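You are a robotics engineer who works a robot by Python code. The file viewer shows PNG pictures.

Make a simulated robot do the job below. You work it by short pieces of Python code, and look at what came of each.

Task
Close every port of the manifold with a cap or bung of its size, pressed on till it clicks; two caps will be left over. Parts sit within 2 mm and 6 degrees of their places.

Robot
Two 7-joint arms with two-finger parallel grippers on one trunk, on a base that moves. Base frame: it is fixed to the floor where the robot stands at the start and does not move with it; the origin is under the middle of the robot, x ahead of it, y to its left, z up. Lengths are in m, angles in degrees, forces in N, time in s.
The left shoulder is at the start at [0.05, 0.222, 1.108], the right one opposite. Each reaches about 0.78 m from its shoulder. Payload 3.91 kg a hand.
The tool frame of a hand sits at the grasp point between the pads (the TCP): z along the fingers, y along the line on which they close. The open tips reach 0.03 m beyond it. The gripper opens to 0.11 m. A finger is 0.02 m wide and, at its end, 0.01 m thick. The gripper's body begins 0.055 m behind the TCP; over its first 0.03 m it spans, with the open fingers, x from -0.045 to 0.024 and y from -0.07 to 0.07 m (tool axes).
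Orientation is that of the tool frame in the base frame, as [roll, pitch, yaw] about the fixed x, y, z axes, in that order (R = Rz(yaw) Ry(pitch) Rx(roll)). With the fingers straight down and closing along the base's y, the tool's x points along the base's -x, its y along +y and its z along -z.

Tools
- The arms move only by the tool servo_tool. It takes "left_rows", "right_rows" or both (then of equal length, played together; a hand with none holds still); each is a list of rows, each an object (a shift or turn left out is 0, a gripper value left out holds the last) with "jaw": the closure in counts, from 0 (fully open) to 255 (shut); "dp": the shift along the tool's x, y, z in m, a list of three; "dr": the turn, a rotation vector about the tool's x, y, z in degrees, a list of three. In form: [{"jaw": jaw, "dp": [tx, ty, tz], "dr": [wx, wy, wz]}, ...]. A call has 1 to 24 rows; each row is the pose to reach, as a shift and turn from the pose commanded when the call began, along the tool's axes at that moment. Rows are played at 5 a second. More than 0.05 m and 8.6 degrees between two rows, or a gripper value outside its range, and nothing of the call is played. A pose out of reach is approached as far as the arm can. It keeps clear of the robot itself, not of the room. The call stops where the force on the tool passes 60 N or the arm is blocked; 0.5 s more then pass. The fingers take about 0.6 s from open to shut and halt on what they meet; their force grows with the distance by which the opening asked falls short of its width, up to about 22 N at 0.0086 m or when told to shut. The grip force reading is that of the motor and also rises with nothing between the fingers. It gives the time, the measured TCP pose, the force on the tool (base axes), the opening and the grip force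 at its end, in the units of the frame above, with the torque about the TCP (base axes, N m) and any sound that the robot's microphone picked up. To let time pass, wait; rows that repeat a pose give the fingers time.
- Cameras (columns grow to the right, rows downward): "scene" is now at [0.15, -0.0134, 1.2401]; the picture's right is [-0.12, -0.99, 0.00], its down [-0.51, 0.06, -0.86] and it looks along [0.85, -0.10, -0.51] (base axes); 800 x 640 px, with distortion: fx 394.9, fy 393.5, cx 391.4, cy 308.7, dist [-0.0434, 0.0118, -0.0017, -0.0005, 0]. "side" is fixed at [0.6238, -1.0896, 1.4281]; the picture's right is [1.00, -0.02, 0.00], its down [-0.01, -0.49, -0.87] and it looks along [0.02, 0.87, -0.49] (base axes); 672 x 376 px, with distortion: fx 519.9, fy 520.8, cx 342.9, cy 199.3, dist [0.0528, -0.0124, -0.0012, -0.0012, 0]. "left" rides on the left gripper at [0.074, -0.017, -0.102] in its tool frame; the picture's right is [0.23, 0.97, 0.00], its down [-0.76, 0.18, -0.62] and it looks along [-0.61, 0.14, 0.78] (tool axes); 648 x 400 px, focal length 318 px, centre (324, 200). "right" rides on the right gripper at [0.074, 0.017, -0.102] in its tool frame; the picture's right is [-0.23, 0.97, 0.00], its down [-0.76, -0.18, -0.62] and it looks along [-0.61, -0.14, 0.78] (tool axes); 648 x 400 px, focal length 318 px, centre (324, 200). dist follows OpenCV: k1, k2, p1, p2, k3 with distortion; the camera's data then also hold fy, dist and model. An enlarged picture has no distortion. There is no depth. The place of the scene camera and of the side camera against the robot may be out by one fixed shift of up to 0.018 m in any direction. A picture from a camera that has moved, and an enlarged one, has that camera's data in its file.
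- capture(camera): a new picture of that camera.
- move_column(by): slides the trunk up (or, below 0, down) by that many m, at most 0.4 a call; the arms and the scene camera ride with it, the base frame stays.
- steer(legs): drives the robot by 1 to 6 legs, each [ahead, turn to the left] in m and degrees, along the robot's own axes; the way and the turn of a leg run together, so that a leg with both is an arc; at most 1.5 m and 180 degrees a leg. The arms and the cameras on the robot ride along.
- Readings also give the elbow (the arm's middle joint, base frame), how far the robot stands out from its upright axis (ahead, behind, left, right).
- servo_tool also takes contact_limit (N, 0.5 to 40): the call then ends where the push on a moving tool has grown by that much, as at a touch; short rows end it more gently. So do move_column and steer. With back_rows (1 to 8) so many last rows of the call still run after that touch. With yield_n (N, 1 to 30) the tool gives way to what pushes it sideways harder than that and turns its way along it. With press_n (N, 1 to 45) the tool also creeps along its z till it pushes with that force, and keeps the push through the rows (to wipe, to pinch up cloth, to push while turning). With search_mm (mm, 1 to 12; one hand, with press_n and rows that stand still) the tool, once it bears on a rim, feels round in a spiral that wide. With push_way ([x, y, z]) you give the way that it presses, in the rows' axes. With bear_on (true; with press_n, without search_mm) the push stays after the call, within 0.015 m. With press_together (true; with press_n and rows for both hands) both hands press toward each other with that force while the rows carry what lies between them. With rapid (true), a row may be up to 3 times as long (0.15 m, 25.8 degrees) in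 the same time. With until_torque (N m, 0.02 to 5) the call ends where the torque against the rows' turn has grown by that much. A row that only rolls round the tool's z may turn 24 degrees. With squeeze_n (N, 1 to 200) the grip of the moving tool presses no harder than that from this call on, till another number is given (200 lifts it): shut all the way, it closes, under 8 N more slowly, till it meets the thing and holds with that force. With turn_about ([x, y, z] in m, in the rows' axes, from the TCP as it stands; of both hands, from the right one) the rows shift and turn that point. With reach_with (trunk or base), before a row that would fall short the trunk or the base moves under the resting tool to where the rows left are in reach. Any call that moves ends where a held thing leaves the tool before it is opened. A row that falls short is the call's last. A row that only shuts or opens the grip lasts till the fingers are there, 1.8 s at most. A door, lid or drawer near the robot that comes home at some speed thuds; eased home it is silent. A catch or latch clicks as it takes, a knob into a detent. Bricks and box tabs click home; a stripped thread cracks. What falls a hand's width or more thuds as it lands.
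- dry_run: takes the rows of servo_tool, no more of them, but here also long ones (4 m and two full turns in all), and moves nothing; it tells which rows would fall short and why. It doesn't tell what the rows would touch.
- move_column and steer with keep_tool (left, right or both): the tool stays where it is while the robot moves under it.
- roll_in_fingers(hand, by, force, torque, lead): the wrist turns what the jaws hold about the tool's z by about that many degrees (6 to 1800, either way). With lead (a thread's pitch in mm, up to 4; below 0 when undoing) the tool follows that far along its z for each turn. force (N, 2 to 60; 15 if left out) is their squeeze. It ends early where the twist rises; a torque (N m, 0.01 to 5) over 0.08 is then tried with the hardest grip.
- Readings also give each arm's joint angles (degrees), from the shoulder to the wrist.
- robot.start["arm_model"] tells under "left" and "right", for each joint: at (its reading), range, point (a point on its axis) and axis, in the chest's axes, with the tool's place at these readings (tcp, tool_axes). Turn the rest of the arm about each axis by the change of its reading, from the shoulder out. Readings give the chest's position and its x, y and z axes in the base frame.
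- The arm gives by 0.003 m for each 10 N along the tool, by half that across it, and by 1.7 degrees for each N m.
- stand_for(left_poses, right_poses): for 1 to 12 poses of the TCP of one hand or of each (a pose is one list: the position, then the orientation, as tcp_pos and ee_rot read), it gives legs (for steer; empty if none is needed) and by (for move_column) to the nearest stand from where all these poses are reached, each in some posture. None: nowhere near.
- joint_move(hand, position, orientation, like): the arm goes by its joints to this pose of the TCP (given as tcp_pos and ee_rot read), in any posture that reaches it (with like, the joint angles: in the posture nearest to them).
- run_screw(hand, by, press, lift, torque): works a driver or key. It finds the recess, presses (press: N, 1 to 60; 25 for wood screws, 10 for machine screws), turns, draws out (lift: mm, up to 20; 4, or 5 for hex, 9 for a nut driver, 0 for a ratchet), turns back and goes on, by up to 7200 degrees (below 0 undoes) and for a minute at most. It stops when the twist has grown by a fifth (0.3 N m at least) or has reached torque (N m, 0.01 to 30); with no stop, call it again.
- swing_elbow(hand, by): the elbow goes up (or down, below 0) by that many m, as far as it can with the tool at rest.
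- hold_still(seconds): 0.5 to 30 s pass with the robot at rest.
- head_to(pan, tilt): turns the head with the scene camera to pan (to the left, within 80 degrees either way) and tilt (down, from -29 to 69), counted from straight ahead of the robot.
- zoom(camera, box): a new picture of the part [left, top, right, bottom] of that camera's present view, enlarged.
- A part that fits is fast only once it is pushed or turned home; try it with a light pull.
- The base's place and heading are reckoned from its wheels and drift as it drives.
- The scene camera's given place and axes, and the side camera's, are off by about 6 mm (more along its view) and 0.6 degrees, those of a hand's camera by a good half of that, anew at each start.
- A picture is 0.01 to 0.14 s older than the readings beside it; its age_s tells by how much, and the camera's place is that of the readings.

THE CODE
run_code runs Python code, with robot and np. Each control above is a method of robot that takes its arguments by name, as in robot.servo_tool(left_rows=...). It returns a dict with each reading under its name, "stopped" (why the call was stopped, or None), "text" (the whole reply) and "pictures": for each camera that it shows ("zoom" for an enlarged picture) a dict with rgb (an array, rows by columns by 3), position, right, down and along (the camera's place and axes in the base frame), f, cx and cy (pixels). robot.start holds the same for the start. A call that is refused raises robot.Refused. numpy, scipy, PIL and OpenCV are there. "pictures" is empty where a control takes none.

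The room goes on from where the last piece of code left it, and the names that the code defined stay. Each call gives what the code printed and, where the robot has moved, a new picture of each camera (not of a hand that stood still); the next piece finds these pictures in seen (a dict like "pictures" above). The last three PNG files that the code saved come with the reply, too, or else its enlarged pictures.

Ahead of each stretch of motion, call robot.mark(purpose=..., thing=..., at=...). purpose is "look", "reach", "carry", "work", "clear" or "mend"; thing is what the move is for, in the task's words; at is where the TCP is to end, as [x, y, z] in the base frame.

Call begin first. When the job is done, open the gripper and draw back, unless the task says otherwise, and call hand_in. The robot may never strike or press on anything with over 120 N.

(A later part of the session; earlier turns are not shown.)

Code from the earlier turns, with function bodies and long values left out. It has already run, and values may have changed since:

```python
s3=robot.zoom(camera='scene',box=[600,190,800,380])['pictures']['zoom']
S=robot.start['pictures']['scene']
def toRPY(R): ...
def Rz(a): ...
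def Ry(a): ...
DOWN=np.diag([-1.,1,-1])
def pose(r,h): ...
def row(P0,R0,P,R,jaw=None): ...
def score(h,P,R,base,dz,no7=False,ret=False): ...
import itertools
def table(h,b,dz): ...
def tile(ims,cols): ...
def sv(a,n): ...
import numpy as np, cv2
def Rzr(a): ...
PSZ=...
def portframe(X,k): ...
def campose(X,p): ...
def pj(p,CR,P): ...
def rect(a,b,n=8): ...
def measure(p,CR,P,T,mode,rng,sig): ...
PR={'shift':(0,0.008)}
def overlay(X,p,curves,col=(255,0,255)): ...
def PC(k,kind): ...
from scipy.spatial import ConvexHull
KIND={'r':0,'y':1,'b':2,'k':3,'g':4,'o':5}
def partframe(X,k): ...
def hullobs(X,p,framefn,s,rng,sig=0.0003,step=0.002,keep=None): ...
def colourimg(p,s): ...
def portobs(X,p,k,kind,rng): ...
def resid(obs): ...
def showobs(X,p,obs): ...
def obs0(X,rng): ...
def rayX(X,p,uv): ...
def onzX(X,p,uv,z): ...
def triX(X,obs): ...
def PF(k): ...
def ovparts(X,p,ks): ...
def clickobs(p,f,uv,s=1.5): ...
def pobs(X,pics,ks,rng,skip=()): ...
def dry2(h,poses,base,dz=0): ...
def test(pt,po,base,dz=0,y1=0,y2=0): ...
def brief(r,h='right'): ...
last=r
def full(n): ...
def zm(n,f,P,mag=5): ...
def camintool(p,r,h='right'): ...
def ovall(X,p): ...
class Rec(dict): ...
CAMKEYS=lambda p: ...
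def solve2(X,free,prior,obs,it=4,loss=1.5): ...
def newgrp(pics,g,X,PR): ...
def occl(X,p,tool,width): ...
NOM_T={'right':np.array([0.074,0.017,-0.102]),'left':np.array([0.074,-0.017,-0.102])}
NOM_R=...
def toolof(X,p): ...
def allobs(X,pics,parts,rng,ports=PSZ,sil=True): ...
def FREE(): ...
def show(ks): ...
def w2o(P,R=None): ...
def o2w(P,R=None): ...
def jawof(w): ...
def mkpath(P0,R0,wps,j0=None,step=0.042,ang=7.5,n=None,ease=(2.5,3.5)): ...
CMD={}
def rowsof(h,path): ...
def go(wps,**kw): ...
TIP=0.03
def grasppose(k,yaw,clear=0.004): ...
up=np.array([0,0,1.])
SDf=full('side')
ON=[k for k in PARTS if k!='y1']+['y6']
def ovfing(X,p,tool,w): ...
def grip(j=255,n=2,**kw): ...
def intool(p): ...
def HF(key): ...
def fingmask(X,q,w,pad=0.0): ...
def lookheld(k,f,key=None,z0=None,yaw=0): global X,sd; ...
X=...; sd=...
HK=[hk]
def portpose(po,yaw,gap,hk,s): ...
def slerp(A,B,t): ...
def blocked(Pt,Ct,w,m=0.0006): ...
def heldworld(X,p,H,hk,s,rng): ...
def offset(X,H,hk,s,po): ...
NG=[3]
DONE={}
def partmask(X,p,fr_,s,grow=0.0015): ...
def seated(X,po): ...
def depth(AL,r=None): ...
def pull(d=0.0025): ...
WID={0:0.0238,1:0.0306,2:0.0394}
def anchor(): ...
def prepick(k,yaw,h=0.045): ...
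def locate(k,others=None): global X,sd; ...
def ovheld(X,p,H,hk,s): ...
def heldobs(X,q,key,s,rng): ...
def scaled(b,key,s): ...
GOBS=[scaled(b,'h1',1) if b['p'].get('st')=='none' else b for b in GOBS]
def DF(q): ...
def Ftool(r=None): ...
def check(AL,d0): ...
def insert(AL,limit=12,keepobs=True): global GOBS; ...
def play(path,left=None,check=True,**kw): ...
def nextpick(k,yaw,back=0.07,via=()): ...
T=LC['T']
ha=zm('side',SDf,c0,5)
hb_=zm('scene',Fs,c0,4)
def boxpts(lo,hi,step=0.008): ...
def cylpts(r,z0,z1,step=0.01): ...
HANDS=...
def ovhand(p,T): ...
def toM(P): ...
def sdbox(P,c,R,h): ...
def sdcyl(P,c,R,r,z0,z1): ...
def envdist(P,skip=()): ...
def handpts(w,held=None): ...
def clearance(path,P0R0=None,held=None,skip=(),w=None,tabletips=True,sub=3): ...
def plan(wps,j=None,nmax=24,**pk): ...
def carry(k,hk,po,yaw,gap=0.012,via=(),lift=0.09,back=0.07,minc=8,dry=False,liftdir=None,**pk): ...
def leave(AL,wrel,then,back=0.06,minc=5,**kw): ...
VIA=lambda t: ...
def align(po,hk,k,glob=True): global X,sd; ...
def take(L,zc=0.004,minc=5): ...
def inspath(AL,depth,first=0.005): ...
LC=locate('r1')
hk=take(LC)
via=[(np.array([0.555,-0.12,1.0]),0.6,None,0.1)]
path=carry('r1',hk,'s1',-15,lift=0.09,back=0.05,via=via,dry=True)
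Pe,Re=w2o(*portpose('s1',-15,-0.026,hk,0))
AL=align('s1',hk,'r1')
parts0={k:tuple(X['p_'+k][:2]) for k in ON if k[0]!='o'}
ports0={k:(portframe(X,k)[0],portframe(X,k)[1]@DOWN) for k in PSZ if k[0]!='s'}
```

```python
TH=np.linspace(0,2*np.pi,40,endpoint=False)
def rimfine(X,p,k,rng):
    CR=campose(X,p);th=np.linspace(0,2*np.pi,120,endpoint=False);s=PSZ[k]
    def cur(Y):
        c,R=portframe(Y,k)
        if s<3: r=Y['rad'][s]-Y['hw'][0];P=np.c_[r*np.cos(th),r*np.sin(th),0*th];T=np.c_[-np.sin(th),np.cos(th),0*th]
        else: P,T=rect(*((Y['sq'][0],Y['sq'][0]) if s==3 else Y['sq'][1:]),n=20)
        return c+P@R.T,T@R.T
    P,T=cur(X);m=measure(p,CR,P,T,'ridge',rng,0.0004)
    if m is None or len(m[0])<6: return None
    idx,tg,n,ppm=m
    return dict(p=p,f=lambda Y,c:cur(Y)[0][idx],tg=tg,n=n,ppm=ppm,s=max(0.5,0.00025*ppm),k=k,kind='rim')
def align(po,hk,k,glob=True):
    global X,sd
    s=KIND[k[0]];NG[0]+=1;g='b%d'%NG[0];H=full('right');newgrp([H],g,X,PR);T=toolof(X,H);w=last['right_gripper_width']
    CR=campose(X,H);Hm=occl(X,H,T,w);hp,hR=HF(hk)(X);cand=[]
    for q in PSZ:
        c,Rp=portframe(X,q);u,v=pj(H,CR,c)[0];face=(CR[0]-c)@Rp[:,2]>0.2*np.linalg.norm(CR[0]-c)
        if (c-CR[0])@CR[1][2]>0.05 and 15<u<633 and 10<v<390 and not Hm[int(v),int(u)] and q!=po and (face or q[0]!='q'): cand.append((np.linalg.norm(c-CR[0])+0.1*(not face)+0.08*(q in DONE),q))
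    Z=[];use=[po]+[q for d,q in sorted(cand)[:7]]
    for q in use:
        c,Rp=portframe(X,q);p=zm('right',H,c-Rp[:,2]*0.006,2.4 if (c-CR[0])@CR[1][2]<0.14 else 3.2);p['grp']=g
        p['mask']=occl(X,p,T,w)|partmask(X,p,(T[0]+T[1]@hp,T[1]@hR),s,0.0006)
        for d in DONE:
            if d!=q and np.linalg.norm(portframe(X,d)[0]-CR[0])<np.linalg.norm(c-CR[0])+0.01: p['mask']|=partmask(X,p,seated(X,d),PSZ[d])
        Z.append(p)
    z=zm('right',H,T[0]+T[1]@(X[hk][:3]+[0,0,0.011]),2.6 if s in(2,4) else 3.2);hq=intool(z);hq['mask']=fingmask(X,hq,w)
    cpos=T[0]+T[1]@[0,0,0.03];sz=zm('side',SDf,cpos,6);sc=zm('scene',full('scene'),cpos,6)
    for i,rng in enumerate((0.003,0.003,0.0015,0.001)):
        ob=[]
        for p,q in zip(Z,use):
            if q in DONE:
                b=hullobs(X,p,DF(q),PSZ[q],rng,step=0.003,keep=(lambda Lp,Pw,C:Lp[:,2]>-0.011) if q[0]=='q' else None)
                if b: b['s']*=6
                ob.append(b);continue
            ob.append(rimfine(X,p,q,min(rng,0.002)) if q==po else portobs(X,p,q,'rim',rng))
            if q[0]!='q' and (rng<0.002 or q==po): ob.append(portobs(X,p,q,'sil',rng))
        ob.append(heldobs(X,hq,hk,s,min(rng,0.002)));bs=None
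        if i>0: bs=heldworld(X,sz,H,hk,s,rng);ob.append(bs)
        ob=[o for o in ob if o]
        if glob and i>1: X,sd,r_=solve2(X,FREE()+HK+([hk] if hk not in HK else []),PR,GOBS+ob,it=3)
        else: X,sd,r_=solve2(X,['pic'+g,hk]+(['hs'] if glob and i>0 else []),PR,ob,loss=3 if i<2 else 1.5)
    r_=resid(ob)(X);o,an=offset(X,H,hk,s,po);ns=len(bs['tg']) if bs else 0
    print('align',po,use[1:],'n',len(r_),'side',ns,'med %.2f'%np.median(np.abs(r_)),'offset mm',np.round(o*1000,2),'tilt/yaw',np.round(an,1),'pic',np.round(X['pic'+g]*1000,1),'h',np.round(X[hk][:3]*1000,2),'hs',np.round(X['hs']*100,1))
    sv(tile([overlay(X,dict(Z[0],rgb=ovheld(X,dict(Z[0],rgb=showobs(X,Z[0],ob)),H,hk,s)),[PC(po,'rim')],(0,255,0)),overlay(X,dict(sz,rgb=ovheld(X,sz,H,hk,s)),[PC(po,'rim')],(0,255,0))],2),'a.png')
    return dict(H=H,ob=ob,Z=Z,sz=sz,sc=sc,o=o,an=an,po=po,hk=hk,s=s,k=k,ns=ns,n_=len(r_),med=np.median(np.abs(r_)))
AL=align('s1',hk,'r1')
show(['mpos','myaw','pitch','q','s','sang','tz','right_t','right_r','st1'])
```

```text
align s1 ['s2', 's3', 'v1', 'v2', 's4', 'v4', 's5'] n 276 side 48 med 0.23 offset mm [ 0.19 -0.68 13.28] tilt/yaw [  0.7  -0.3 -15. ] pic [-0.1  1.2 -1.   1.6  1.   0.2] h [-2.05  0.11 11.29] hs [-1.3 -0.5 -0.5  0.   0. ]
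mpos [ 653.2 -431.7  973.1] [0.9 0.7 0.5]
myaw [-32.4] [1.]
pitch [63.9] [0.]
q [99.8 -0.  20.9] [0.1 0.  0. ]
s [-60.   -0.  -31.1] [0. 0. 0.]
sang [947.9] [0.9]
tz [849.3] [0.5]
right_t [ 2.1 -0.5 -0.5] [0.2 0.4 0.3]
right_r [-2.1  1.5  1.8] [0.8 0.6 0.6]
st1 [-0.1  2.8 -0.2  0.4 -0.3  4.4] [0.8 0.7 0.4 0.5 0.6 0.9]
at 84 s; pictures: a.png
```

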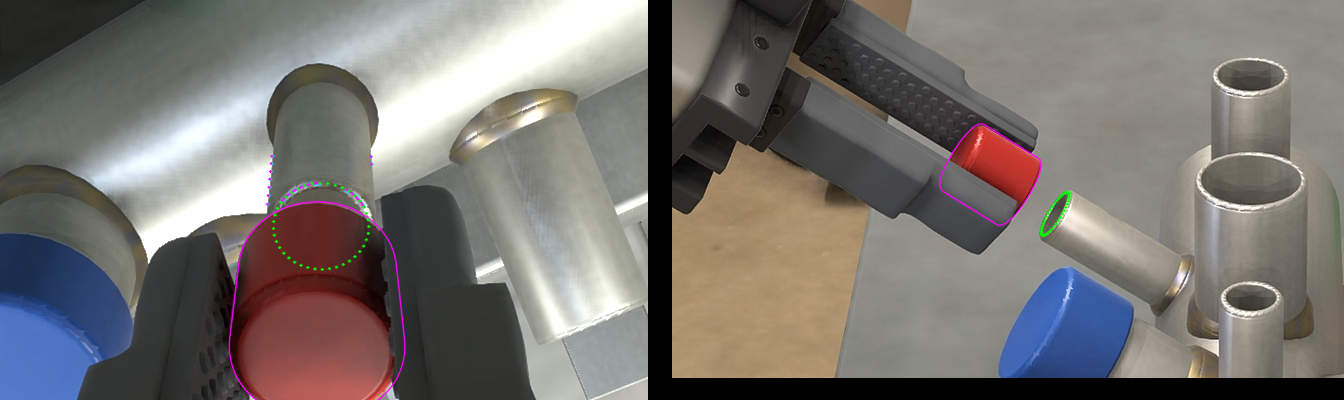

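```python
insert(AL)
WALL=0.259
WID.update({3:0.0264,4:0.0214})
def gpose(k,yaw,lean,dx=0.,zc=None):
    "tool pose for part k: yaw about the vertical, lean about the closing line (positive: wrist toward the camera's side)"
    s=KIND[k[0]];c,_=partframe(X,k);R=Rz(yaw)@Ry(-lean)@DOWN
    zc=(0.004 if s<3 else 0.0145) if zc is None else zc
    low=X['tz'][0]+zc;tipz=low+0.01*abs(np.sin(np.radians(lean)));mid=(tipz+c[2])/2
    ctr=np.array([c[0],c[1],mid]);back=(mid-tipz)/np.cos(np.radians(lean))
    return ctr+R[:,2]*(back-TIP)+R[:,0]*dx,R
def poseclear(P,R,w,skip,dirs=up,hs=(0,0.02,0.04,0.06,0.09)):
    H=handpts(w);names=np.concatenate([[n]*len(A) for n,A in H.items()]);A=np.vstack(list(H.values()))@R.T+P;A=np.vstack([A+dirs*h for h in hs]);best=[]
    for e,d in envdist(A,skip).items():
        if e!='table': best.append((round(d.min()*1000,1),e,str(names[d.argmin()%len(names)])))
    return sorted(best)[:2]
for k in['k3','g3','r4','b4','k4']:
    s=KIND[k[0]];y0=np.degrees(X['p_'+k][2]);print(k,toM(partframe(X,k)[0]),'yaw %.1f'%y0);res=[]
    for yw in (range(-180,180,15) if s<3 else [y0+a for a in(0,-90,90,-180)]):
        w=(WID[s] if not(s==4 and abs((yw-y0)%180)<1) else 0.0414)+0.012;rr=[]
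        for ln in range(-30,31,5):
            c_=poseclear(*gpose(k,yw,ln),w,(k,),hs=(0,0.04));rr.append((c_[0][0],round(yw),ln,c_))
        res.append(max(rr))
    for r_ in sorted(res,reverse=True)[:(8 if s<3 else 4)]: print('    ',r_[1:])
```

```text
right t=86.5 n=9 stop=contact(row 9) err mm [-6.8  0.3  4.6] deg [-0.1 -0.1 -0. ] F [ 0.9 -2.2 -4.3] T [ 0.02 -0.04 -0.02] w 0.0228 grip 21.9 q [  97  101 -120  127 -164   50  -81] snap
depth [17.7  0.3 -0. ] heard snap
right t=87.0 n=2 stop=None err mm [ 2.  -0.  -1.6] deg [ 0.  -0.1  0.1] F [ 2.9 -0.4  4.3] T [-0.04 -0.04 -0.  ] w 0.0228 grip 21.9 q [  97  101 -120  128 -164   51  -82] 
pull 4.3 [17.7  0.2 -0.1]
k3 [ 0.185   0.2252 -0.0989] yaw -11.7
     (-12, 0, [(np.float64(21.3), 'g3', 'fing'), (np.float64(25.1), 'sqtube', 'rail')])
     (78, -20, [(np.float64(5.4), 'wall', 'rail'), (np.float64(5.8), 'sqtube', 'rail')])
     (-102, 20, [(np.float64(5.4), 'wall', 'rail'), (np.float64(5.8), 'sqtube', 'rail')])
     (-192, -10, [(np.float64(-2.0), 'sqtube', 'box'), (np.float64(0.6), 'wall', 'cam')])
g3 [ 0.2148  0.1608 -0.0989] yaw -14.2
     (-194, -25, [(np.float64(0.8), 'sqtube', 'box'), (np.float64(6.6), 'q1', 'wrist')])
     (-14, 5, [(np.float64(-1.4), 'q1', 'cam'), (np.float64(3.9), 'wall', 'box')])
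     (76, 30, [(np.float64(-10.1), 'wall', 'rail'), (np.float64(15.4), 'sqtube', 'rail')])
     (-104, -30, [(np.float64(-10.1), 'wall', 'rail'), (np.float64(15.4), 'sqtube', 'rail')])
r4 [ 0.1958  0.0676 -0.1018] yaw -0.0
     (-30, -5, [(np.float64(6.0), 'wall', 'box'), (np.float64(14.7), 'q2', 'cam')])
     (-45, 5, [(np.float64(5.5), 'sqtube', 'rail'), (np.float64(9.0), 'q2', 'cam')])
     (-15, -5, [(np.float64(5.1), 'wall', 'box'), (np.float64(10.3), 'q2', 'cam')])
     (135, -5, [(np.float64(4.0), 'wall', 'cam'), (np.float64(5.5), 'sqtube', 'rail')])
     (90, -30, [(np.float64(3.8), 'wall', 'rail'), (np.float64(7.6), 'sqtube', 'rail')])
     (-90, 30, [(np.float64(3.8), 'wall', 'rail'), (np.float64(7.6), 'sqtube', 'rail')])
     (75, 10, [(np.float64(2.4), 'sqtube', 'rail'), (np.float64(2.5), 'wall', 'rail')])
     (-105, -10, [(np.float64(2.4), 'sqtube', 'rail'), (np.float64(2.5), 'wall', 'rail')])
b4 [ 0.2001 -0.0048 -0.1018] yaw -0.0
     (-45, 5, [(np.float64(5.3), 'wall', 'rail'), (np.float64(9.8), 'sqtube', 'rail')])
     (150, -15, [(np.float64(4.2), 'sqtube', 'box'), (np.float64(7.4), 'wall', 'cam')])
     (135, -10, [(np.float64(4.2), 'sqtube', 'rail'), (np.float64(9.1), 'wall', 'cam')])
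     (-15, 0, [(np.float64(3.7), 'q3', 'cam'), (np.float64(7.8), 'q4', 'cam')])
     (-30, 0, [(np.float64(3.3), 'q3', 'cam'), (np.float64(9.4), 'wall', 'rail')])
     (120, -10, [(np.float64(2.3), 'sqtube', 'rail'), (np.float64(2.5), 'wall', 'rail')])
     (-60, 10, [(np.float64(2.3), 'sqtube', 'rail'), (np.float64(2.5), 'wall', 'rail')])
     (75, 25, [(np.float64(1.9), 'sqtube', 'rail'), (np.float64(2.9), 'wall', 'rail')])
k4 [ 0.2149 -0.1012 -0.0989] yaw 0.6
     (-179, -25, [(np.float64(1.8), 'sqtube', 'box'), (np.float64(6.2), 'q6', 'box')])
     (1, 5, [(np.float64(-0.6), 'q5', 'cam'), (np.float64(5.9), 'wall', 'box')])
     (91, -30, [(np.float64(-15.0), 'wall', 'rail'), (np.float64(25.9), 'sqtube', 'rail')])
     (-89, 30, [(np.float64(-15.0), 'wall', 'rail'), (np.float64(25.9), 'sqtube', 'rail')])
at 87 s; pictures: scene, right, side
```

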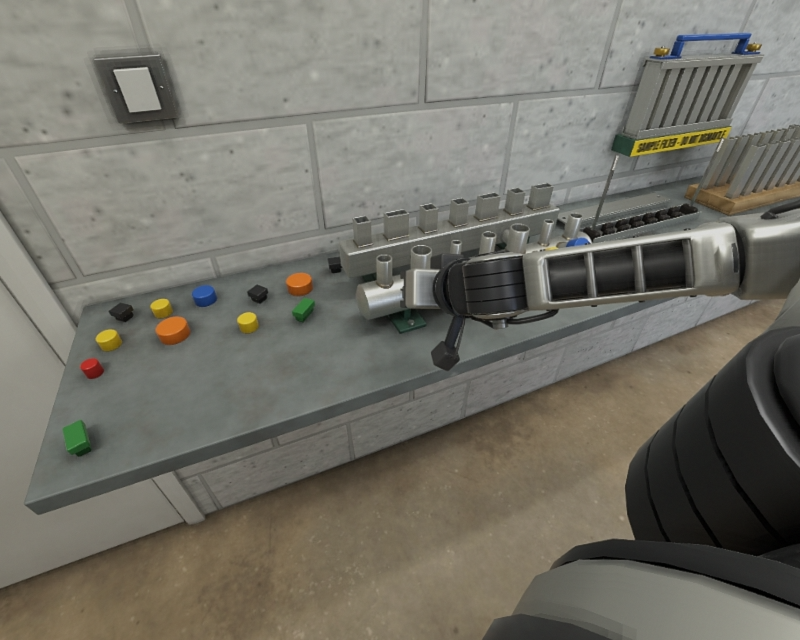

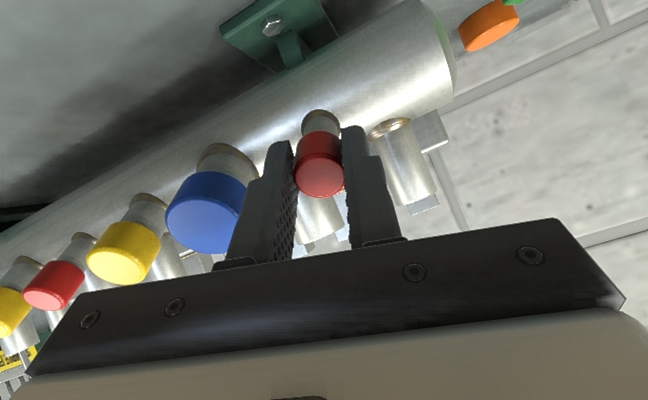

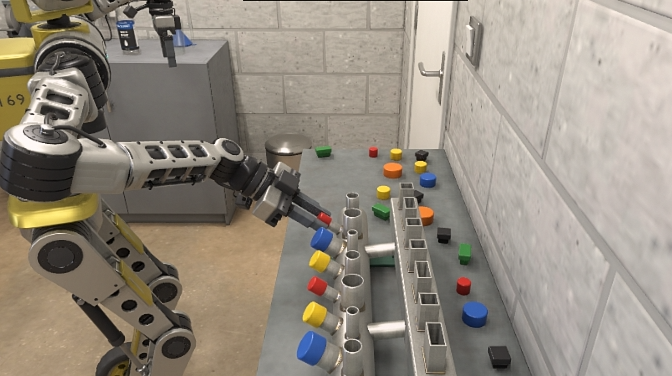

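```python
Hn=full('right');Tn=toolof(X,Hn);Fs=full('scene');cc=Tn[0]+Tn[1]@[0.08,0.02,-0.112]
hc1=zm('scene',Fs,cc,6);hc2=zm('side',SDf,Tn[0]+Tn[1]@[0.04,0.0,-0.1],6)
def ovpts(p,T,sets):
    im=p['rgb'].copy();CR=campose(X,p)
    for A in sets:
        u=pj(p,CR,T[0]+A@T[1].T);cv2.polylines(im,[(u[ConvexHull(u).vertices]*16).astype(np.int32)],True,(255,0,255),1,cv2.LINE_AA,4)
    return im
def crop(p,T,im,h=110,k=3):
    u,v=pj(p,campose(X,p),T[0]+T[1]@[0.08,0.02,-0.112])[0].astype(int);im=np.pad(im,((h,h),(h,h),(0,0)));return cv2.resize(im[v:v+2*h,u:u+2*h],(440,440),interpolation=cv2.INTER_CUBIC)
sv(tile([crop(p,T_,ovpts(p,T_,[HANDS['cam'],HANDS['stalk']]),h) for p,T_,h in((hc1,Tn,150),(ha,T,70),(hb_,T,110))],3),'a.png')
w2=zm('scene',Fs,(0.92,-0.15,0.95),3);w3=zm('side',SDf,(0.92,-0.1,0.95),2.2)
sv(w2['rgb'],'b.png');sv(w3['rgb'],'c.png')
```

```text
at 87 s; pictures: a.png, b.png, c.png
```

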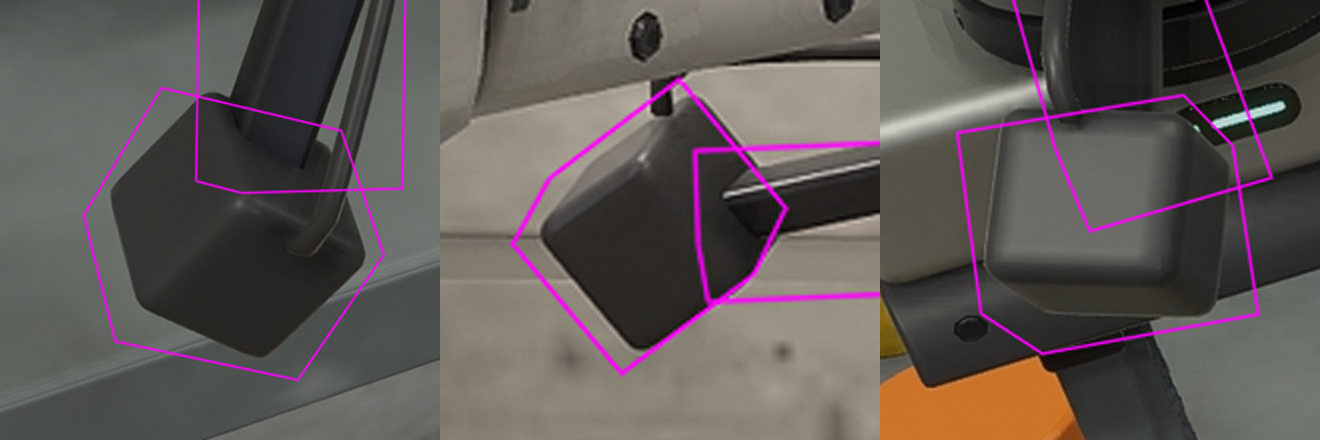

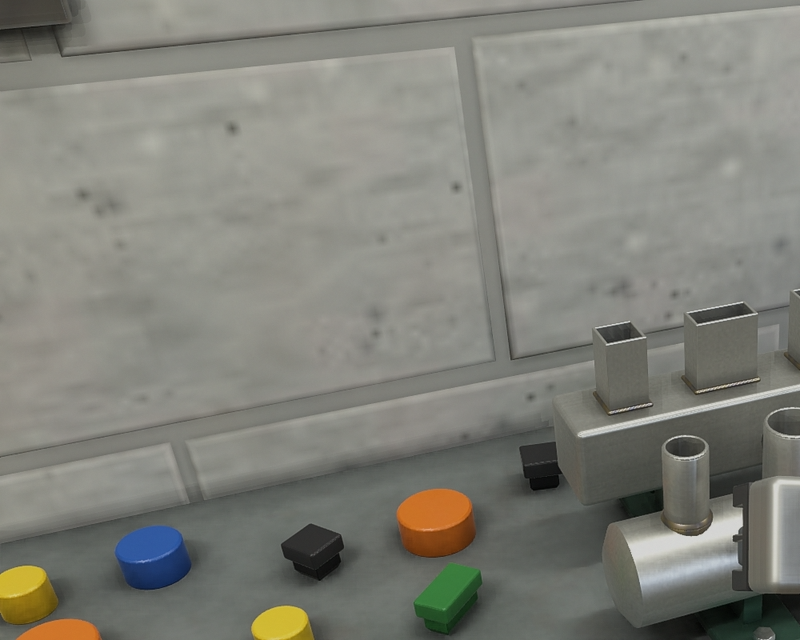

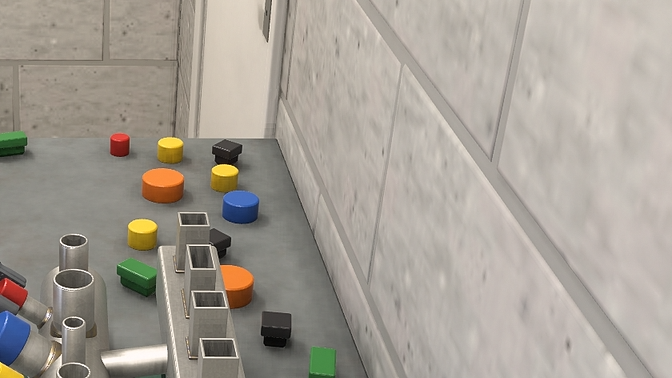

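```python
print([toM(triX(X,[(w2,a_),(w3,b_)])) for a_,b_ in[((455,48),(401,63)),((474,40),(404,68)),((511,358),(371,284)),((494,360),(368,281))]])
print('tube',[toM(triX(X,[(w2,a_),(w3,b_)])) for a_,b_ in[((578,437),(159,248)),((554,399),(212,247))]])
HANDS['cam']=NOM_T['right']+np.array([0.0005,0,0])+boxpts((-.0125,-.012,-.0235),(.0135,.012,0.0),0.004)@NOM_R['right']
HANDS['stalk']=np.vstack([boxpts((-.002,-.008,-.005),(.002,.008,.005),0.005)+np.array([.03,.007,-.123])*(1-t)+np.array([.075,.018,-.114])*t for t in np.linspace(0,1,10)])
_env0=envdist
def envdist(P,skip=()):
    D=_env0(P,skip);M=Rzr(X['myaw'][0]);D['sqtube']=sdbox(P,X['mpos']+M@[0.1,0,-0.053],M,np.array([0.025,0.232,0.025]));return D
def optg(k,yaws,leans,dxs,zc,ws):
    res=[]
    for yw in yaws:
        for ln in leans:
            for dx in dxs:
                c_=poseclear(*gpose(k,yw,ln,dx,zc),ws,(k,),hs=(0,0.03));res.append((float(c_[0][0]),yw,ln,dx,[(float(a),b,c) for a,b,c in c_]))
    for r_ in sorted(res,reverse=True)[:6]: print('   ',k,r_[1:])
optg('k4',range(-20,21,5),range(-2,11,2),(0.003,0.006),0.016,0.042)
optg('g3',range(-30,6,5),range(-2,11,2),(0.002,0.005),0.016,0.056)
optg('r4',range(-50,21,10),range(-6,9,3),(0,0.003),0.007,0.036)
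optg('b4',range(-50,21,10),range(-6,9,3),(0,0.003),0.007,0.052)
```

```text
[array([0.2645, 0.231 , 0.1425]), array([0.264 , 0.2185, 0.1444]), array([ 0.2634,  0.2216, -0.0623]), array([ 0.2645,  0.2328, -0.064 ])]
tube [array([ 0.0757,  0.228 , -0.027 ]), array([ 0.1223,  0.2279, -0.0258])]
    k4 (-15, 2, 0.006, [(5.1, 'q5', 'cam'), (5.2, 'wall', 'box')])
    k4 (0, 0, 0.006, [(4.6, 'wall', 'box'), (8.2, 'q5', 'cam')])
    k4 (-20, 4, 0.003, [(4.6, 'q5', 'cam'), (4.6, 'wall', 'box')])
    k4 (-20, 2, 0.006, [(4.6, 'wall', 'box'), (7.5, 'q5', 'cam')])
    k4 (0, 2, 0.003, [(4.5, 'wall', 'box'), (5.4, 'q5', 'cam')])
    k4 (-5, 2, 0.003, [(4.2, 'wall', 'box'), (4.6, 'q5', 'cam')])
    g3 (-30, 10, 0.005, [(11.8, 'wall', 'rail'), (14.4, 'q1', 'cam')])
    g3 (-30, 10, 0.002, [(9.2, 'wall', 'rail'), (15.0, 'q1', 'cam')])
    g3 (-30, 8, 0.005, [(9.2, 'wall', 'rail'), (15.4, 'q1', 'cam')])
    g3 (-25, 6, 0.005, [(7.2, 'q1', 'cam'), (9.1, 'wall', 'box')])
    g3 (-25, 8, 0.002, [(6.8, 'q1', 'cam'), (9.2, 'wall', 'box')])
    g3 (-30, 6, 0.005, [(6.7, 'wall', 'rail'), (16.5, 'q1', 'cam')])
    r4 (-40, 0, 0.003, [(9.7, 'wall', 'rail'), (11.0, 'q2', 'cam')])
    r4 (-30, -3, 0, [(9.5, 'wall', 'rail'), (11.6, 'q2', 'cam')])
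    r4 (-30, -3, 0.003, [(9.3, 'q2', 'cam'), (12.2, 'wall', 'rail')])
    r4 (-40, 0, 0, [(7.3, 'wall', 'rail'), (13.2, 'q2', 'cam')])
    r4 (-40, 3, 0, [(6.6, 'q2', 'cam'), (10.5, 'wall', 'rail')])
    r4 (-10, -3, 0, [(6.4, 'q2', 'cam'), (9.4, 'q3', 'cam')])
    b4 (-30, -3, 0.003, [(7.8, 'wall', 'rail'), (11.6, 'q3', 'cam')])
    b4 (-20, -3, 0.003, [(7.4, 'wall', 'box'), (11.7, 'q3', 'cam')])
    b4 (-40, 3, 0, [(6.2, 'wall', 'rail'), (8.5, 'q3', 'cam')])
    b4 (-40, 3, 0.003, [(6.1, 'q3', 'cam'), (8.5, 'wall', 'rail')])
    b4 (-50, 6, 0.003, [(5.7, 'wall', 'rail'), (6.7, 'sqtube', 'rail')])
    b4 (-20, 0, 0, [(5.3, 'q3', 'cam'), (10.8, 'wall', 'box')])
at 87 s; pictures: none, as the robot has not moved
```

```python
WALL=0.263
optg('g3',[-17,-14],range(-4,9,2),(0.0,0.002,0.004),0.016,0.054)
optg('k4',[-2,1],range(-2,5,1),(0.003,0.005),0.016,0.040)
def sc2(P,R,b,dz):
    m=score('right',P,R,b,dz,True,True)
    return (-99,None) if np.isscalar(m) else (m[0],m[1])
res=[]
for x,y,hd,dz in itertools.product([0.25,0.265,0.28,0.295,0.31],[-0.04,-0.02,0,0.02],[22,27,32,37],[0.06,0.12]):
    b=(x,y,hd);s_={}
    for k in('k4','k1','y3','r3','g1','g2'):
        s_[k]=min(sc2(np.array([*parts0[k],z]),DOWN,b,dz)[0] for z in(0.892,0.96))
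    for k in('q7','v7','v1','v2'):
        P,R=ports0[k];s_[k]=min(sc2(P+up*t,R,b,dz)[0] for t in(0.012,0.07))
    res.append((min(v for k,v in s_.items() if k not in('v1','v2')),s_['v1'],b,dz,{k:round(v) for k,v in s_.items()}))
for r_ in sorted(res,key=lambda r:-min(r[0],24)-0.5*r[1])[:12]: print(r_[2:])
```

```text
g3 (-17, 2, 0.004, [(5.6, 'q1', 'cam'), (7.0, 'wall', 'box')])
    g3 (-14, 2, 0.002, [(5.5, 'wall', 'box'), (5.9, 'q1', 'cam')])
    g3 (-17, 2, 0.002, [(5.1, 'wall', 'box'), (7.0, 'q1', 'cam')])
    g3 (-14, 0, 0.004, [(4.5, 'wall', 'box'), (9.4, 'q1', 'cam')])
    g3 (-17, 0, 0.004, [(4.1, 'wall', 'box'), (10.8, 'q1', 'cam')])
    g3 (-14, 2, 0.004, [(4.0, 'q1', 'cam'), (7.4, 'wall', 'box')])
    k4 (-2, 0, 0.005, [(8.1, 'wall', 'box'), (8.8, 'q5', 'cam')])
    k4 (-2, 1, 0.003, [(7.5, 'wall', 'box'), (7.8, 'q5', 'cam')])
    k4 (1, 0, 0.005, [(7.3, 'wall', 'box'), (8.9, 'q5', 'cam')])
    k4 (1, 1, 0.003, [(6.8, 'wall', 'box'), (7.9, 'q5', 'cam')])
    k4 (1, 1, 0.005, [(6.3, 'q5', 'cam'), (8.8, 'wall', 'box')])
    k4 (-2, 1, 0.005, [(6.1, 'q5', 'cam'), (9.5, 'wall', 'box')])
((0.25, -0.04, 37), 0.06, {'k4': 32, 'k1': 30, 'y3': 36, 'r3': 36, 'g1': 37, 'g2': 21, 'q7': 29, 'v7': 35, 'v1': 5, 'v2': 9})
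((0.295, 0, 22), 0.06, {'k4': 33, 'k1': 21, 'y3': 26, 'r3': 25, 'g1': 23, 'g2': 20, 'q7': 35, 'v7': 39, 'v1': 5, 'v2': 9})
((0.28, -0.02, 27), 0.06, {'k4': 36, 'k1': 23, 'y3': 29, 'r3': 28, 'g1': 26, 'g2': 21, 'q7': 34, 'v7': 38, 'v1': 4, 'v2': 8})
((0.265, -0.02, 32), 0.06, {'k4': 31, 'k1': 32, 'y3': 35, 'r3': 36, 'g1': 33, 'g2': 20, 'q7': 31, 'v7': 36, 'v1': 5, 'v2': 9})
((0.265, -0.04, 32), 0.06, {'k4': 37, 'k1': 20, 'y3': 32, 'r3': 31, 'g1': 29, 'g2': 21, 'q7': 34, 'v7': 37, 'v1': 4, 'v2': 7})
((0.28, 0, 27), 0.06, {'k4': 27, 'k1': 30, 'y3': 33, 'r3': 32, 'g1': 29, 'g2': 20, 'q7': 32, 'v7': 37, 'v1': 5, 'v2': 10})
((0.295, 0.02, 22), 0.06, {'k4': 19, 'k1': 27, 'y3': 30, 'r3': 29, 'g1': 26, 'g2': 20, 'q7': 32, 'v7': 37, 'v1': 6, 'v2': 11})
((0.25, -0.02, 37), 0.06, {'k4': 18, 'k1': 34, 'y3': 35, 'r3': 38, 'g1': 39, 'g2': 20, 'q7': 26, 'v7': 32, 'v1': 6, 'v2': 11})
((0.265, -0.04, 37), 0.12, {'k4': 32, 'k1': 29, 'y3': 39, 'r3': 38, 'g1': 35, 'g2': 20, 'q7': 37, 'v7': 41, 'v1': 2, 'v2': 6})
((0.31, 0, 22), 0.12, {'k4': 32, 'k1': 20, 'y3': 25, 'r3': 24, 'g1': 22, 'g2': 19, 'q7': 41, 'v7': 46, 'v1': 1, 'v2': 6})
((0.295, -0.02, 27), 0.12, {'k4': 37, 'k1': 22, 'y3': 28, 'r3': 27, 'g1': 25, 'g2': 20, 'q7': 42, 'v7': 45, 'v1': 1, 'v2': 5})
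((0.28, -0.02, 32), 0.12, {'k4': 30, 'k1': 32, 'y3': 36, 'r3': 35, 'g1': 31, 'g2': 19, 'q7': 39, 'v7': 42, 'v1': 2, 'v2': 6})
at 87 s; pictures: none, as the robot has not moved
```

```python
Bs=(0.28,-0.01,27.0);A_=tuple(last['robot x, y, heading'])
def asif(P,R,B=Bs):
    "the pose, in the present odometry frame, that lies as (P,R) will lie from stand B"
    P,R=w2o(P,R);Q=Rz(A_[2]-B[2]);return Q@(P-[B[0],B[1],0])+[A_[0],A_[1],0],Q@R
def dryB(ps,B=Bs):
    P,R=CMD['right'];pre=[(P-R[:,2]*0.05,R),asif(np.array([0.74,-0.02,1.06]),DOWN,B)]
    return robot.dry_run(right_rows=[row(P,R,a,b) for a,b in pre+[asif(a,b,B) for a,b in ps]])['text'][:330]
def D(p,z,yaw): return np.array([p[0],p[1],z]),Rz(yaw)@DOWN
pp=lambda k:ports0[k][0]
print(dryB([D(parts0['y5'],0.883,0),D(parts0['y5'],1.05,0),D(pp('v1'),1.05,-20),D(pp('v1'),0.98,-20),D(pp('v1'),1.06,-20),D(pp('v2'),1.06,-20),D(pp('v2'),0.98,-20)]))
print(dryB([D(parts0['k1'],0.97,-43),D(parts0['k1'],0.893,-43),D(parts0['k1'],1.0,-43),D(pp('q3'),1.09,-2),D(pp('q3'),1.01,-2)]))
print(dryB([D(parts0['r4'],1.07,-35),D(parts0['r4'],0.885,-35),D(parts0['r4'],1.07,-35),D(pp('v6'),1.05,-50),D(parts0['b4'],1.07,-30),D(parts0['b4'],0.885,-30),D(parts0['b4'],1.07,-30),D(parts0['g3'],1.07,-14),D(parts0['g3'],0.895,-14),D(parts0['g3'],1.07,-14),D(pp('q2'),1.05,-2)]))
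print(dryB([D(parts0['r3'],1.0,-80),D(parts0['g1'],0.95,-165),D(parts0['g1'],0.893,-165),D((0.68,-0.15),1.08,-220),D(pp('q7'),1.08,-272),D(pp('q7'),1.01,-272),D(pp('q7'),1.08,-272),D(parts0['k4'],1.07,-359),D(parts0['k4'],0.895,-359),D(parts0['k4'],1.07,-359),D(pp('q6'),1.07,-272)]))
```

```text
every row is in reach
every row is in reach
every row is in reach
right hand would fall short: row 6, 7, 8, 9, 10, 11, 12, 13 (row 6: joint 4 at its end (1 is at the shoulder); short by 0.198 m and 146.0 degrees; another posture of the arm reaches the last pose; with reach_with the robot looks for a place from which the rows are in reach)
at 87 s; pictures: scene, side
```

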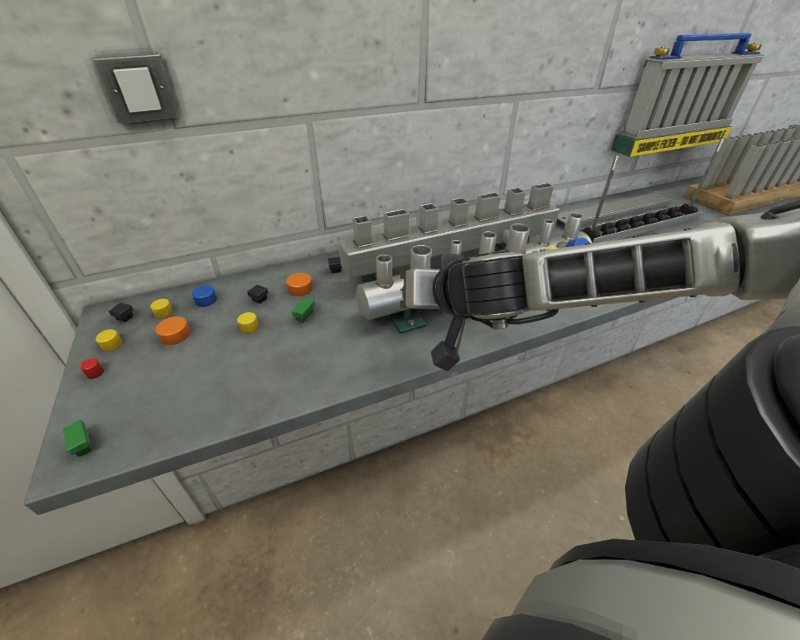

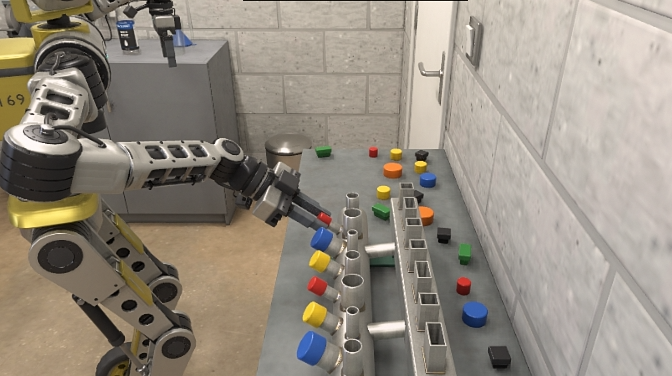

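```python
FA=full('scene');fa1=zm('scene',FA,(0.75,-0.9,1.0),3)
Pt,Rt=o2w(*asif(np.array([0.735,-0.03,1.07]),Rz(-5)@DOWN));print(Pt,toRPY(Rt))
robot.mark(purpose='clear',thing='red cap',at=[float(v) for v in w2o(Pt)])
leave(AL,WID[0]+0.014,[(Pt,Rt,jawof(WID[1]+0.018),0)],back=0.055)
x0,y0,h0=last['robot x, y, heading'];dx,dy=Bs[0]-x0,Bs[1]-y0;dirn=np.degrees(np.arctan2(dy,dx))
legs=[[0,float(dirn-h0)],[float(np.hypot(dx,dy)),0],[0,float(Bs[2]-dirn)]];print(legs)
robot.mark(purpose='reach',thing='yellow cap and the far parts',at=[0.735,-0.03,1.07])
r=robot.steer(legs=legs);last=r;brief(r)
```

```text
[ 0.4912 -0.0506  1.0699] [179.9989  -0.0018 170.4   ]
leave clearance [(6, 's1', 'fing', 3), (14, 's2', 'fing', 2), (28, 'v1', 'fing', 1), (31, 'tube', 'fing', 1), (33, 'v2', 'fing', 1)] 13
right t=90.9 n=13 stop=None err mm [-0.6  0.9  2.6] deg [-0.1  0.1 -0.2] F [-0.4  1.  -0.4] T [-0.02 -0.03 -0.01] w 0.0489 grip 0.0 q [109  56 -94 112 -75  97 -91] 
[[0, -26.439939866099675], [0.24129958557776268, 0], [0, 31.039939866099676]]
{'stopped': None, 'clock': 95.9, 'right_tcp_pos': [0.7399, -0.0366, 1.0729], 'right_ee_rot': [-179.9, 0.0, 173.8], 'right_wrist_force': [0.1, -0.7, 0.7], 'right_torque': [-0.04, 0.03, -0.04], 'right_gripper_width': 0.0489, 'right_finger_force': 0.0, 'right_joint angles': [109.2, 55.6, -94.0, 111.8, -75.5, 97.1, -90.9], 'right_elbow': [0.6855, -0.319, 1.221], 'robot x, y, heading': [0.2821, -0.006, 26.2], 'chest position': [0.2825, -0.0078, 1.1621], 'head pan, tilt': [-48.0, 38.0]}
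at 96 s; pictures: scene, right, left, side, 328_zoom.png
```

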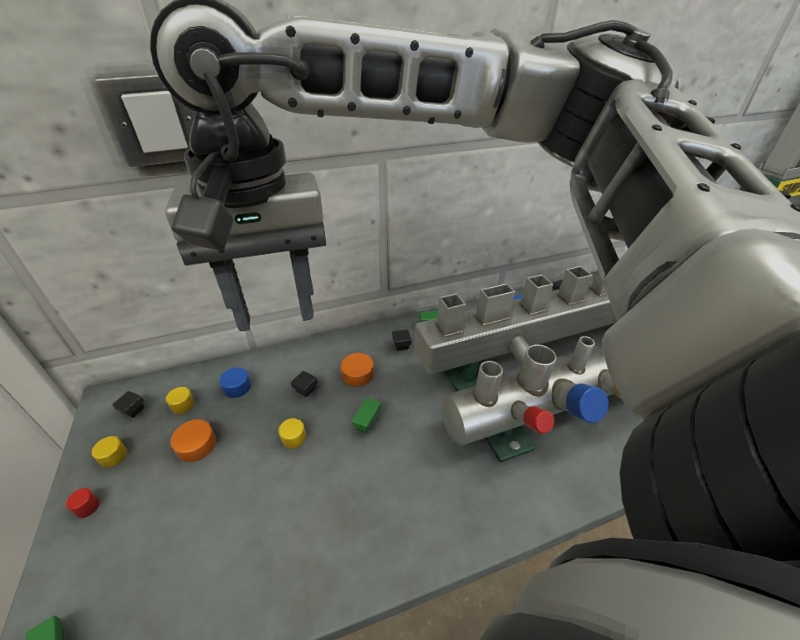

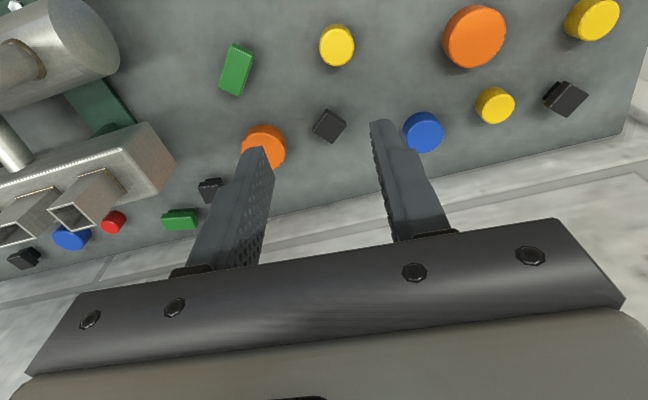

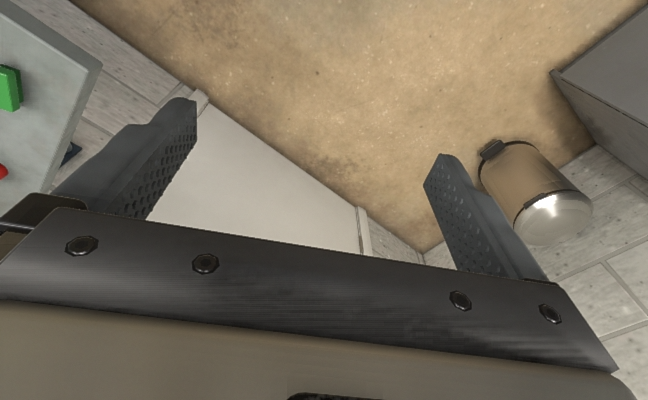

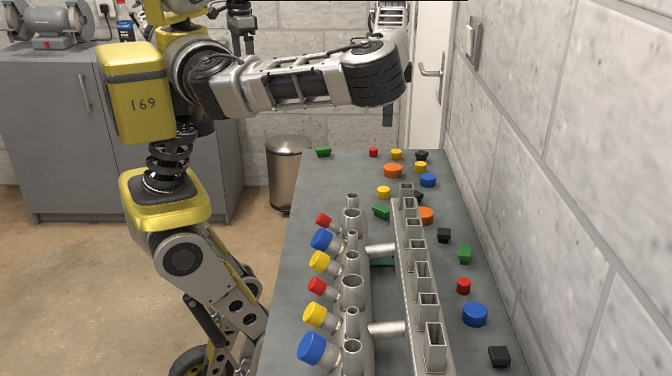

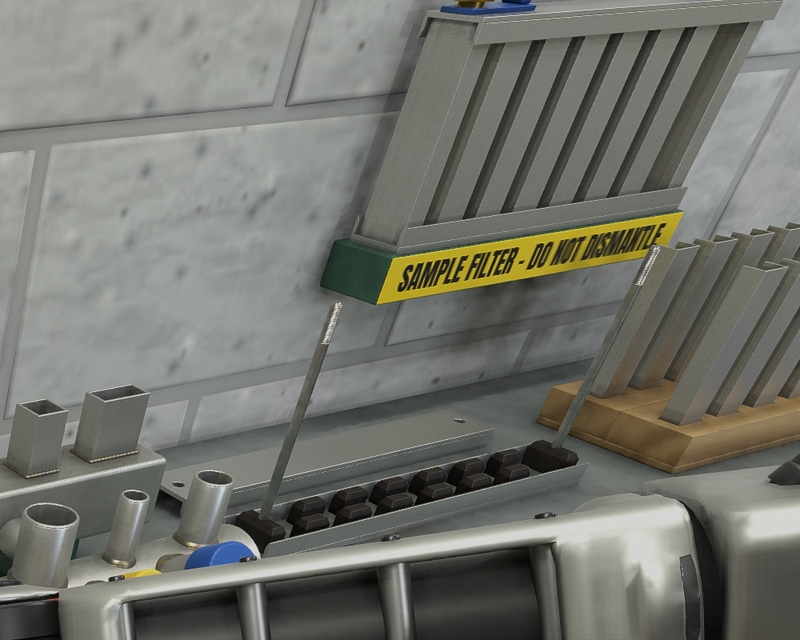

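```python
ST=2;X['st2']=X['st1'].copy();PR['st2']=(X['st1'].copy(),np.array([0.015,0.015,0.0007,0.001,0.001,0.03]))
H=full('right');Fs=full('scene')
P,R=pose(last,'right');Rc=np.array([H['right'],H['down'],H['along']]);R2=Rc.T@NOM_R['right'];CMD['right']=[(P+H['position']-R2@NOM_T['right'])/2,slerp(R,R2,0.5)]
CMD['left']=list(pose(last,'left'))
hc=[clickobs(H,(lambda k:lambda Y:partframe(Y,k)[0])(k),uv,1) for k,uv in(('y5',(337,47)),('o1',(476,36)),('y4',(497,107)),('b2',(425,134)),('y3',(595,19)))]
X,sd,r_=solve2(X,['st2'],PR,hc,loss=10);print(np.round(r_,1),X['st2'])
KB=['y5','g2','k2','o1','b2','y4','k1','y3','g3','r4','b4','k4']
B5=[zm('right',H,partframe(X,k)[0]-up*0.01,4.5) for k in KB]+[zm('right',H,portframe(X,'q1')[0]-[0,0.02,0],4)]
A5=[zm('scene',Fs,c_,4) for c_ in[(0.65,-0.28,0.96),(0.75,-0.32,0.99),(0.78,-0.09,0.86),(0.81,0.12,0.86),(0.74,0.2,0.86)]]
newgrp(B5+[H],'c1',X,PR);newgrp(A5+[Fs],'c2',X,PR);T=toolof(X,H)
for p in B5: p['mask']=occl(X,p,T,0.0489)
HEAD=lambda k:(lambda Lp,Pw,C:Lp[:,2]>-0.0105) if k[0] in'kg' else None
def pob(X,p,k,rng): return hullobs(X,p,PF(k),KIND[k[0]],rng,keep=HEAD(k),step=0.0015)
for i,rng in enumerate((0.004,0.002,0.001)):
    ob=[pob(X,p,k,rng) for p,k in zip(B5,KB)]+[portobs(X,B5[-1],q,'rim',min(rng,0.002)) for q in('q1','q2')]+[pob(X,p,k,rng) for p in A5[2:] for k in ON if k not in('g3','r4','b4','k4')]
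    ob=[o for o in ob if o]+allobs(X,A5[:2],[],rng,['v1','v2','v3','q1','q2','q3','q4'])
    X,sd,r_=solve2(X,FREE()+HK if i else['st2','picc1','picc2'],PR,(GOBS if i else[])+ob,it=3,loss=1.5 if i else 4)
GOBS=GOBS+ob;print(np.median(np.abs(resid(ob)(X))))
show(['st2','picc1','picc2','mpos','tz','right_t']+['p_'+k for k in KB if k[0] in'kg' or k in('r4','b4')])
sv(tile([cv2.resize(showobs(X,p,ob)[60:340,180:468],None,fx=1.1,fy=1.1) for p in[B5[i] for i in(1,2,6,8,9,10,11,0)]],4),'a.png')
s3['cam']='scene';s3['st']=0
print('rod',triX(X,[(fa1,(337,303)),(s3,(744,89))]),onzX(X,fa1,(264,516),0.875))
S['cam']='scene';print('switch',triX(X,[(S,(309,112)),(FA,(139,92))]),triX(X,[(Fs,(121,93)),(FA,(115,72)),(S,(296,94))]))
```

```text
[-1.9 -0.9 -0.4  1.2  0.6  0.4 -1.1  1.5  2.7 -0.5] [ 0.0024  0.0022  0.0011  0.0016 -0.0007  0.0013]
0.249346921578984
st2 [ 0.7  1.2 -0.1  0.3 -0.7  4.3] [0.9 0.8 0.5 0.6 0.7 1. ]
picc1 [ 0.1 -0.1  0.2 -0.1 -0.6 -0.2] [0.6 0.6 0.5 0.7 0.7 0.8]
picc2 [-0.1  0.1 -0.2  0.   0.3  0.3] [0.6 0.6 0.5 0.7 0.7 0.8]
mpos [ 652.8 -431.5  973.2] [0.9 0.7 0.5]
tz [849.5] [0.5]
right_t [ 2.1 -0.6 -0.5] [0.1 0.4 0.3]
p_g2 [ 727.9 -116.3  768.1] [0.8 0.7 1.7]
p_k2 [809.6 -52.3 634.9] [0.8 0.8 3.6]
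p_k1 [858.2 176.6 822.8] [0.9 0.8 2.9]
p_g3 [ 872.4 -278.3 -247.5] [0.9 0.8 3.2]
p_r4 [ 850.5 -370.3   -0. ] [0.9 0.8 0.1]
p_b4 [ 852.5 -442.7    0. ] [0.9 0.8 0.1]
p_k4 [ 864.1 -539.5   -1. ] [0.9 0.8 4.9]
rod [ 0.7029 -0.7607  1.0481] [ 0.7217 -0.7883  0.875 ]
switch [0.8747 0.0321 1.1955] [0.9098 0.0549 1.2202]
at 96 s; pictures: a.png
```

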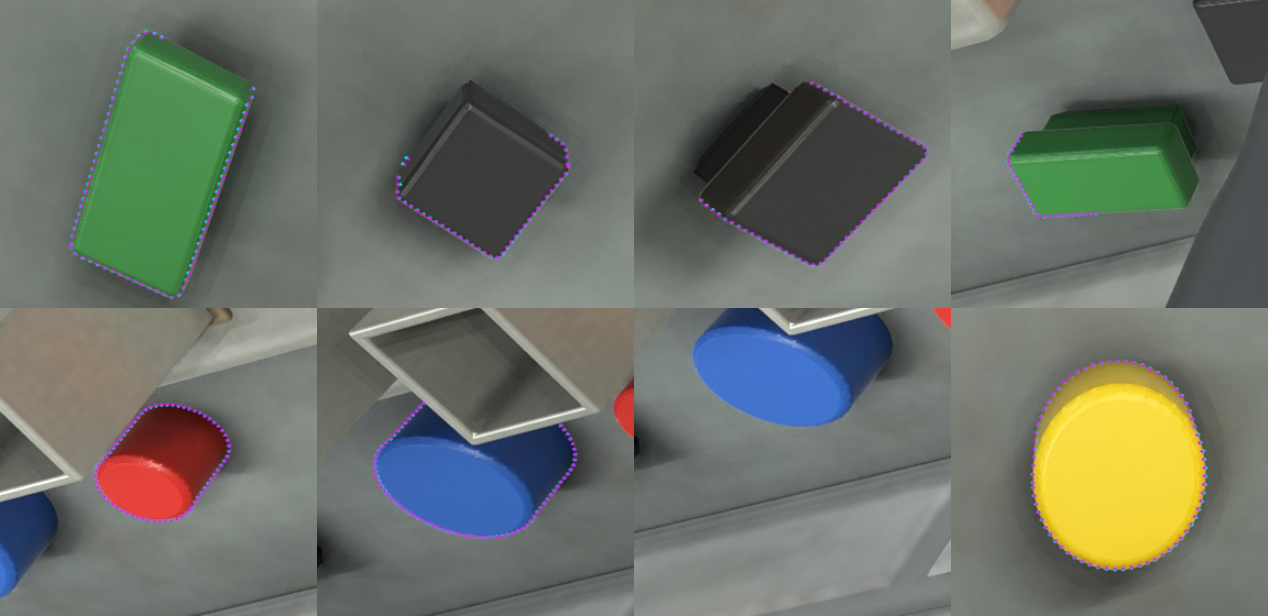

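```python
def onwall(p,uv,xm=0.262):
    o,d=rayX(X,p,uv);M=Rzr(X['myaw'][0]);om=toM(o);dm=M.T@d;return om+dm*(xm-om[0])/dm[0]
sw=np.array([onwall(Fs,uv) for uv in[(95,78),(128,166),(186,158)]]+[onwall(S,uv) for uv in[(283,83),(338,83),(338,140),(288,140)]]);print(sw)
SWC=(sw.max(0)+sw.min(0))/2;SWH=(sw.max(0)-sw.min(0))/2+[0.016,0.003,0.003]
def envdist(P,skip=()):
    D=_env0(P,skip);M=Rzr(X['myaw'][0]);D['sqtube']=sdbox(P,X['mpos']+M@[0.1,0,-0.052],M,np.array([0.025,0.232,0.025]))
    D['switch']=sdbox(P,X['mpos']+M@SWC,M,SWH);D['rod']=sdcyl(P,np.array([0.71,-0.772,0]),np.eye(3),0.022,0.85,1.06)
    D['sample']=sdbox(P,np.array([0.87,-1.1,1.2]),M,np.array([0.05,0.22,0.2]));return D
PR['kdim']=(np.array([0.013,0.013,0.0102,0.0102]),np.array([.001,.001,1e-6,1e-6]));PR['gdim']=(np.array([0.0105,0.0205,0.0075,0.0175]),np.array([.001,.001,1e-6,1e-6]))
G,R=grasppose('y5',-5)
robot.mark(purpose='reach',thing='yellow cap',at=[float(v) for v in w2o(G)])
go([(G+up*0.045,R,None,0)]);anchor()
LC=locate('y5')
hk=take(LC)
def over(z,p,t,b=0.06): return (np.array([p[0],p[1],z]),t,None,b)
carry('y5',hk,'v1',-25,lift=0.15,back=0.035)
AL=align('v1',hk,'y5')
```

```text
[[0.262  0.517  0.2607]
 [0.262  0.5193 0.1753]
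 [0.262  0.4587 0.1766]
 [0.262  0.5162 0.2637]
 [0.262  0.4243 0.2625]
 [0.262  0.4307 0.1717]
 [0.262  0.5197 0.1736]]
right t=97.7 n=7 stop=None err mm [-0.7  0.4 -0.7] deg [ 0.  -0.   0.2] F [-0.4 -0.2  0. ] T [ 0.    0.02 -0.01] w 0.0489 grip 0.0 q [  93   54 -102  113  -93   80  -89] 
locate y5 with ['k2', 'g2', 'o1'] n 53 med 0.20 moved mm [ 0.1  0.  -0. ] pic [-0.9 -0.5 -0.4  0.1 -0.2  1. ] hand-cmd [ 0.7 -0.5  1.1]
take clearance [(32, 'g2', 'fing', 4), (43, 'k2', 'fing', 4), (55, 'o1', 'fing', 4)]
right t=98.8 n=4 stop=None err mm [-0.3 -0.5  0.8] deg [ 0.  -0.   0.2] F [-0.6  0.2  0.5] T [-0.01 -0.02 -0.01] w 0.0489 grip 0.0 q [  87   52 -105  111  -98   75  -89] 
right t=99.8 n=1 stop=None err mm [-0.3 -0.4  0.9] deg [ 0.1 -0.   0.2] F [ 0.2 -0.2  0.1] T [ 0.04  0.01 -0.02] w 0.0296 grip 21.7 q [  87   52 -105  111  -98   75  -89] 
h7 [-0.26 -0.07 12.27] [ 0.07 -0.1   0.  ] sd [0.31 0.09 0.27] n 59 med 0.14
carry clearance [(12, 'v1', 'part', 10), (25, 'v2', 'fing', 10), (44, 'table', 'part', 1), (48, 'k2', 'part', 1), (51, 'g2', 'fing', 1)] 12
right t=102.7 n=12 stop=None err mm [ 3.2 -0.   3.3] deg [-0.1 -0.2  0.1] F [-0.4 -0.4  0.4] T [0.03 0.03 0.03] w 0.0296 grip 22.2 q [111 106 -96 138 -83 104 -93] 
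align v1 ['v3', 's1', 's2', 's3', 's4'] n 370 side 46 med 0.13 offset mm [ 3.82 -0.15 15.1 ] tilt/yaw [ -0.1   0.2 -24.9] pic [ 0.2 -0.2 -0.2 -0.   0.1 -0.6] h [-0.38 -0.06 12.3 ] hs [-1.3 -0.6 -0.5  0.   0. ]
at 103 s; pictures: scene, right, side, a.png
```

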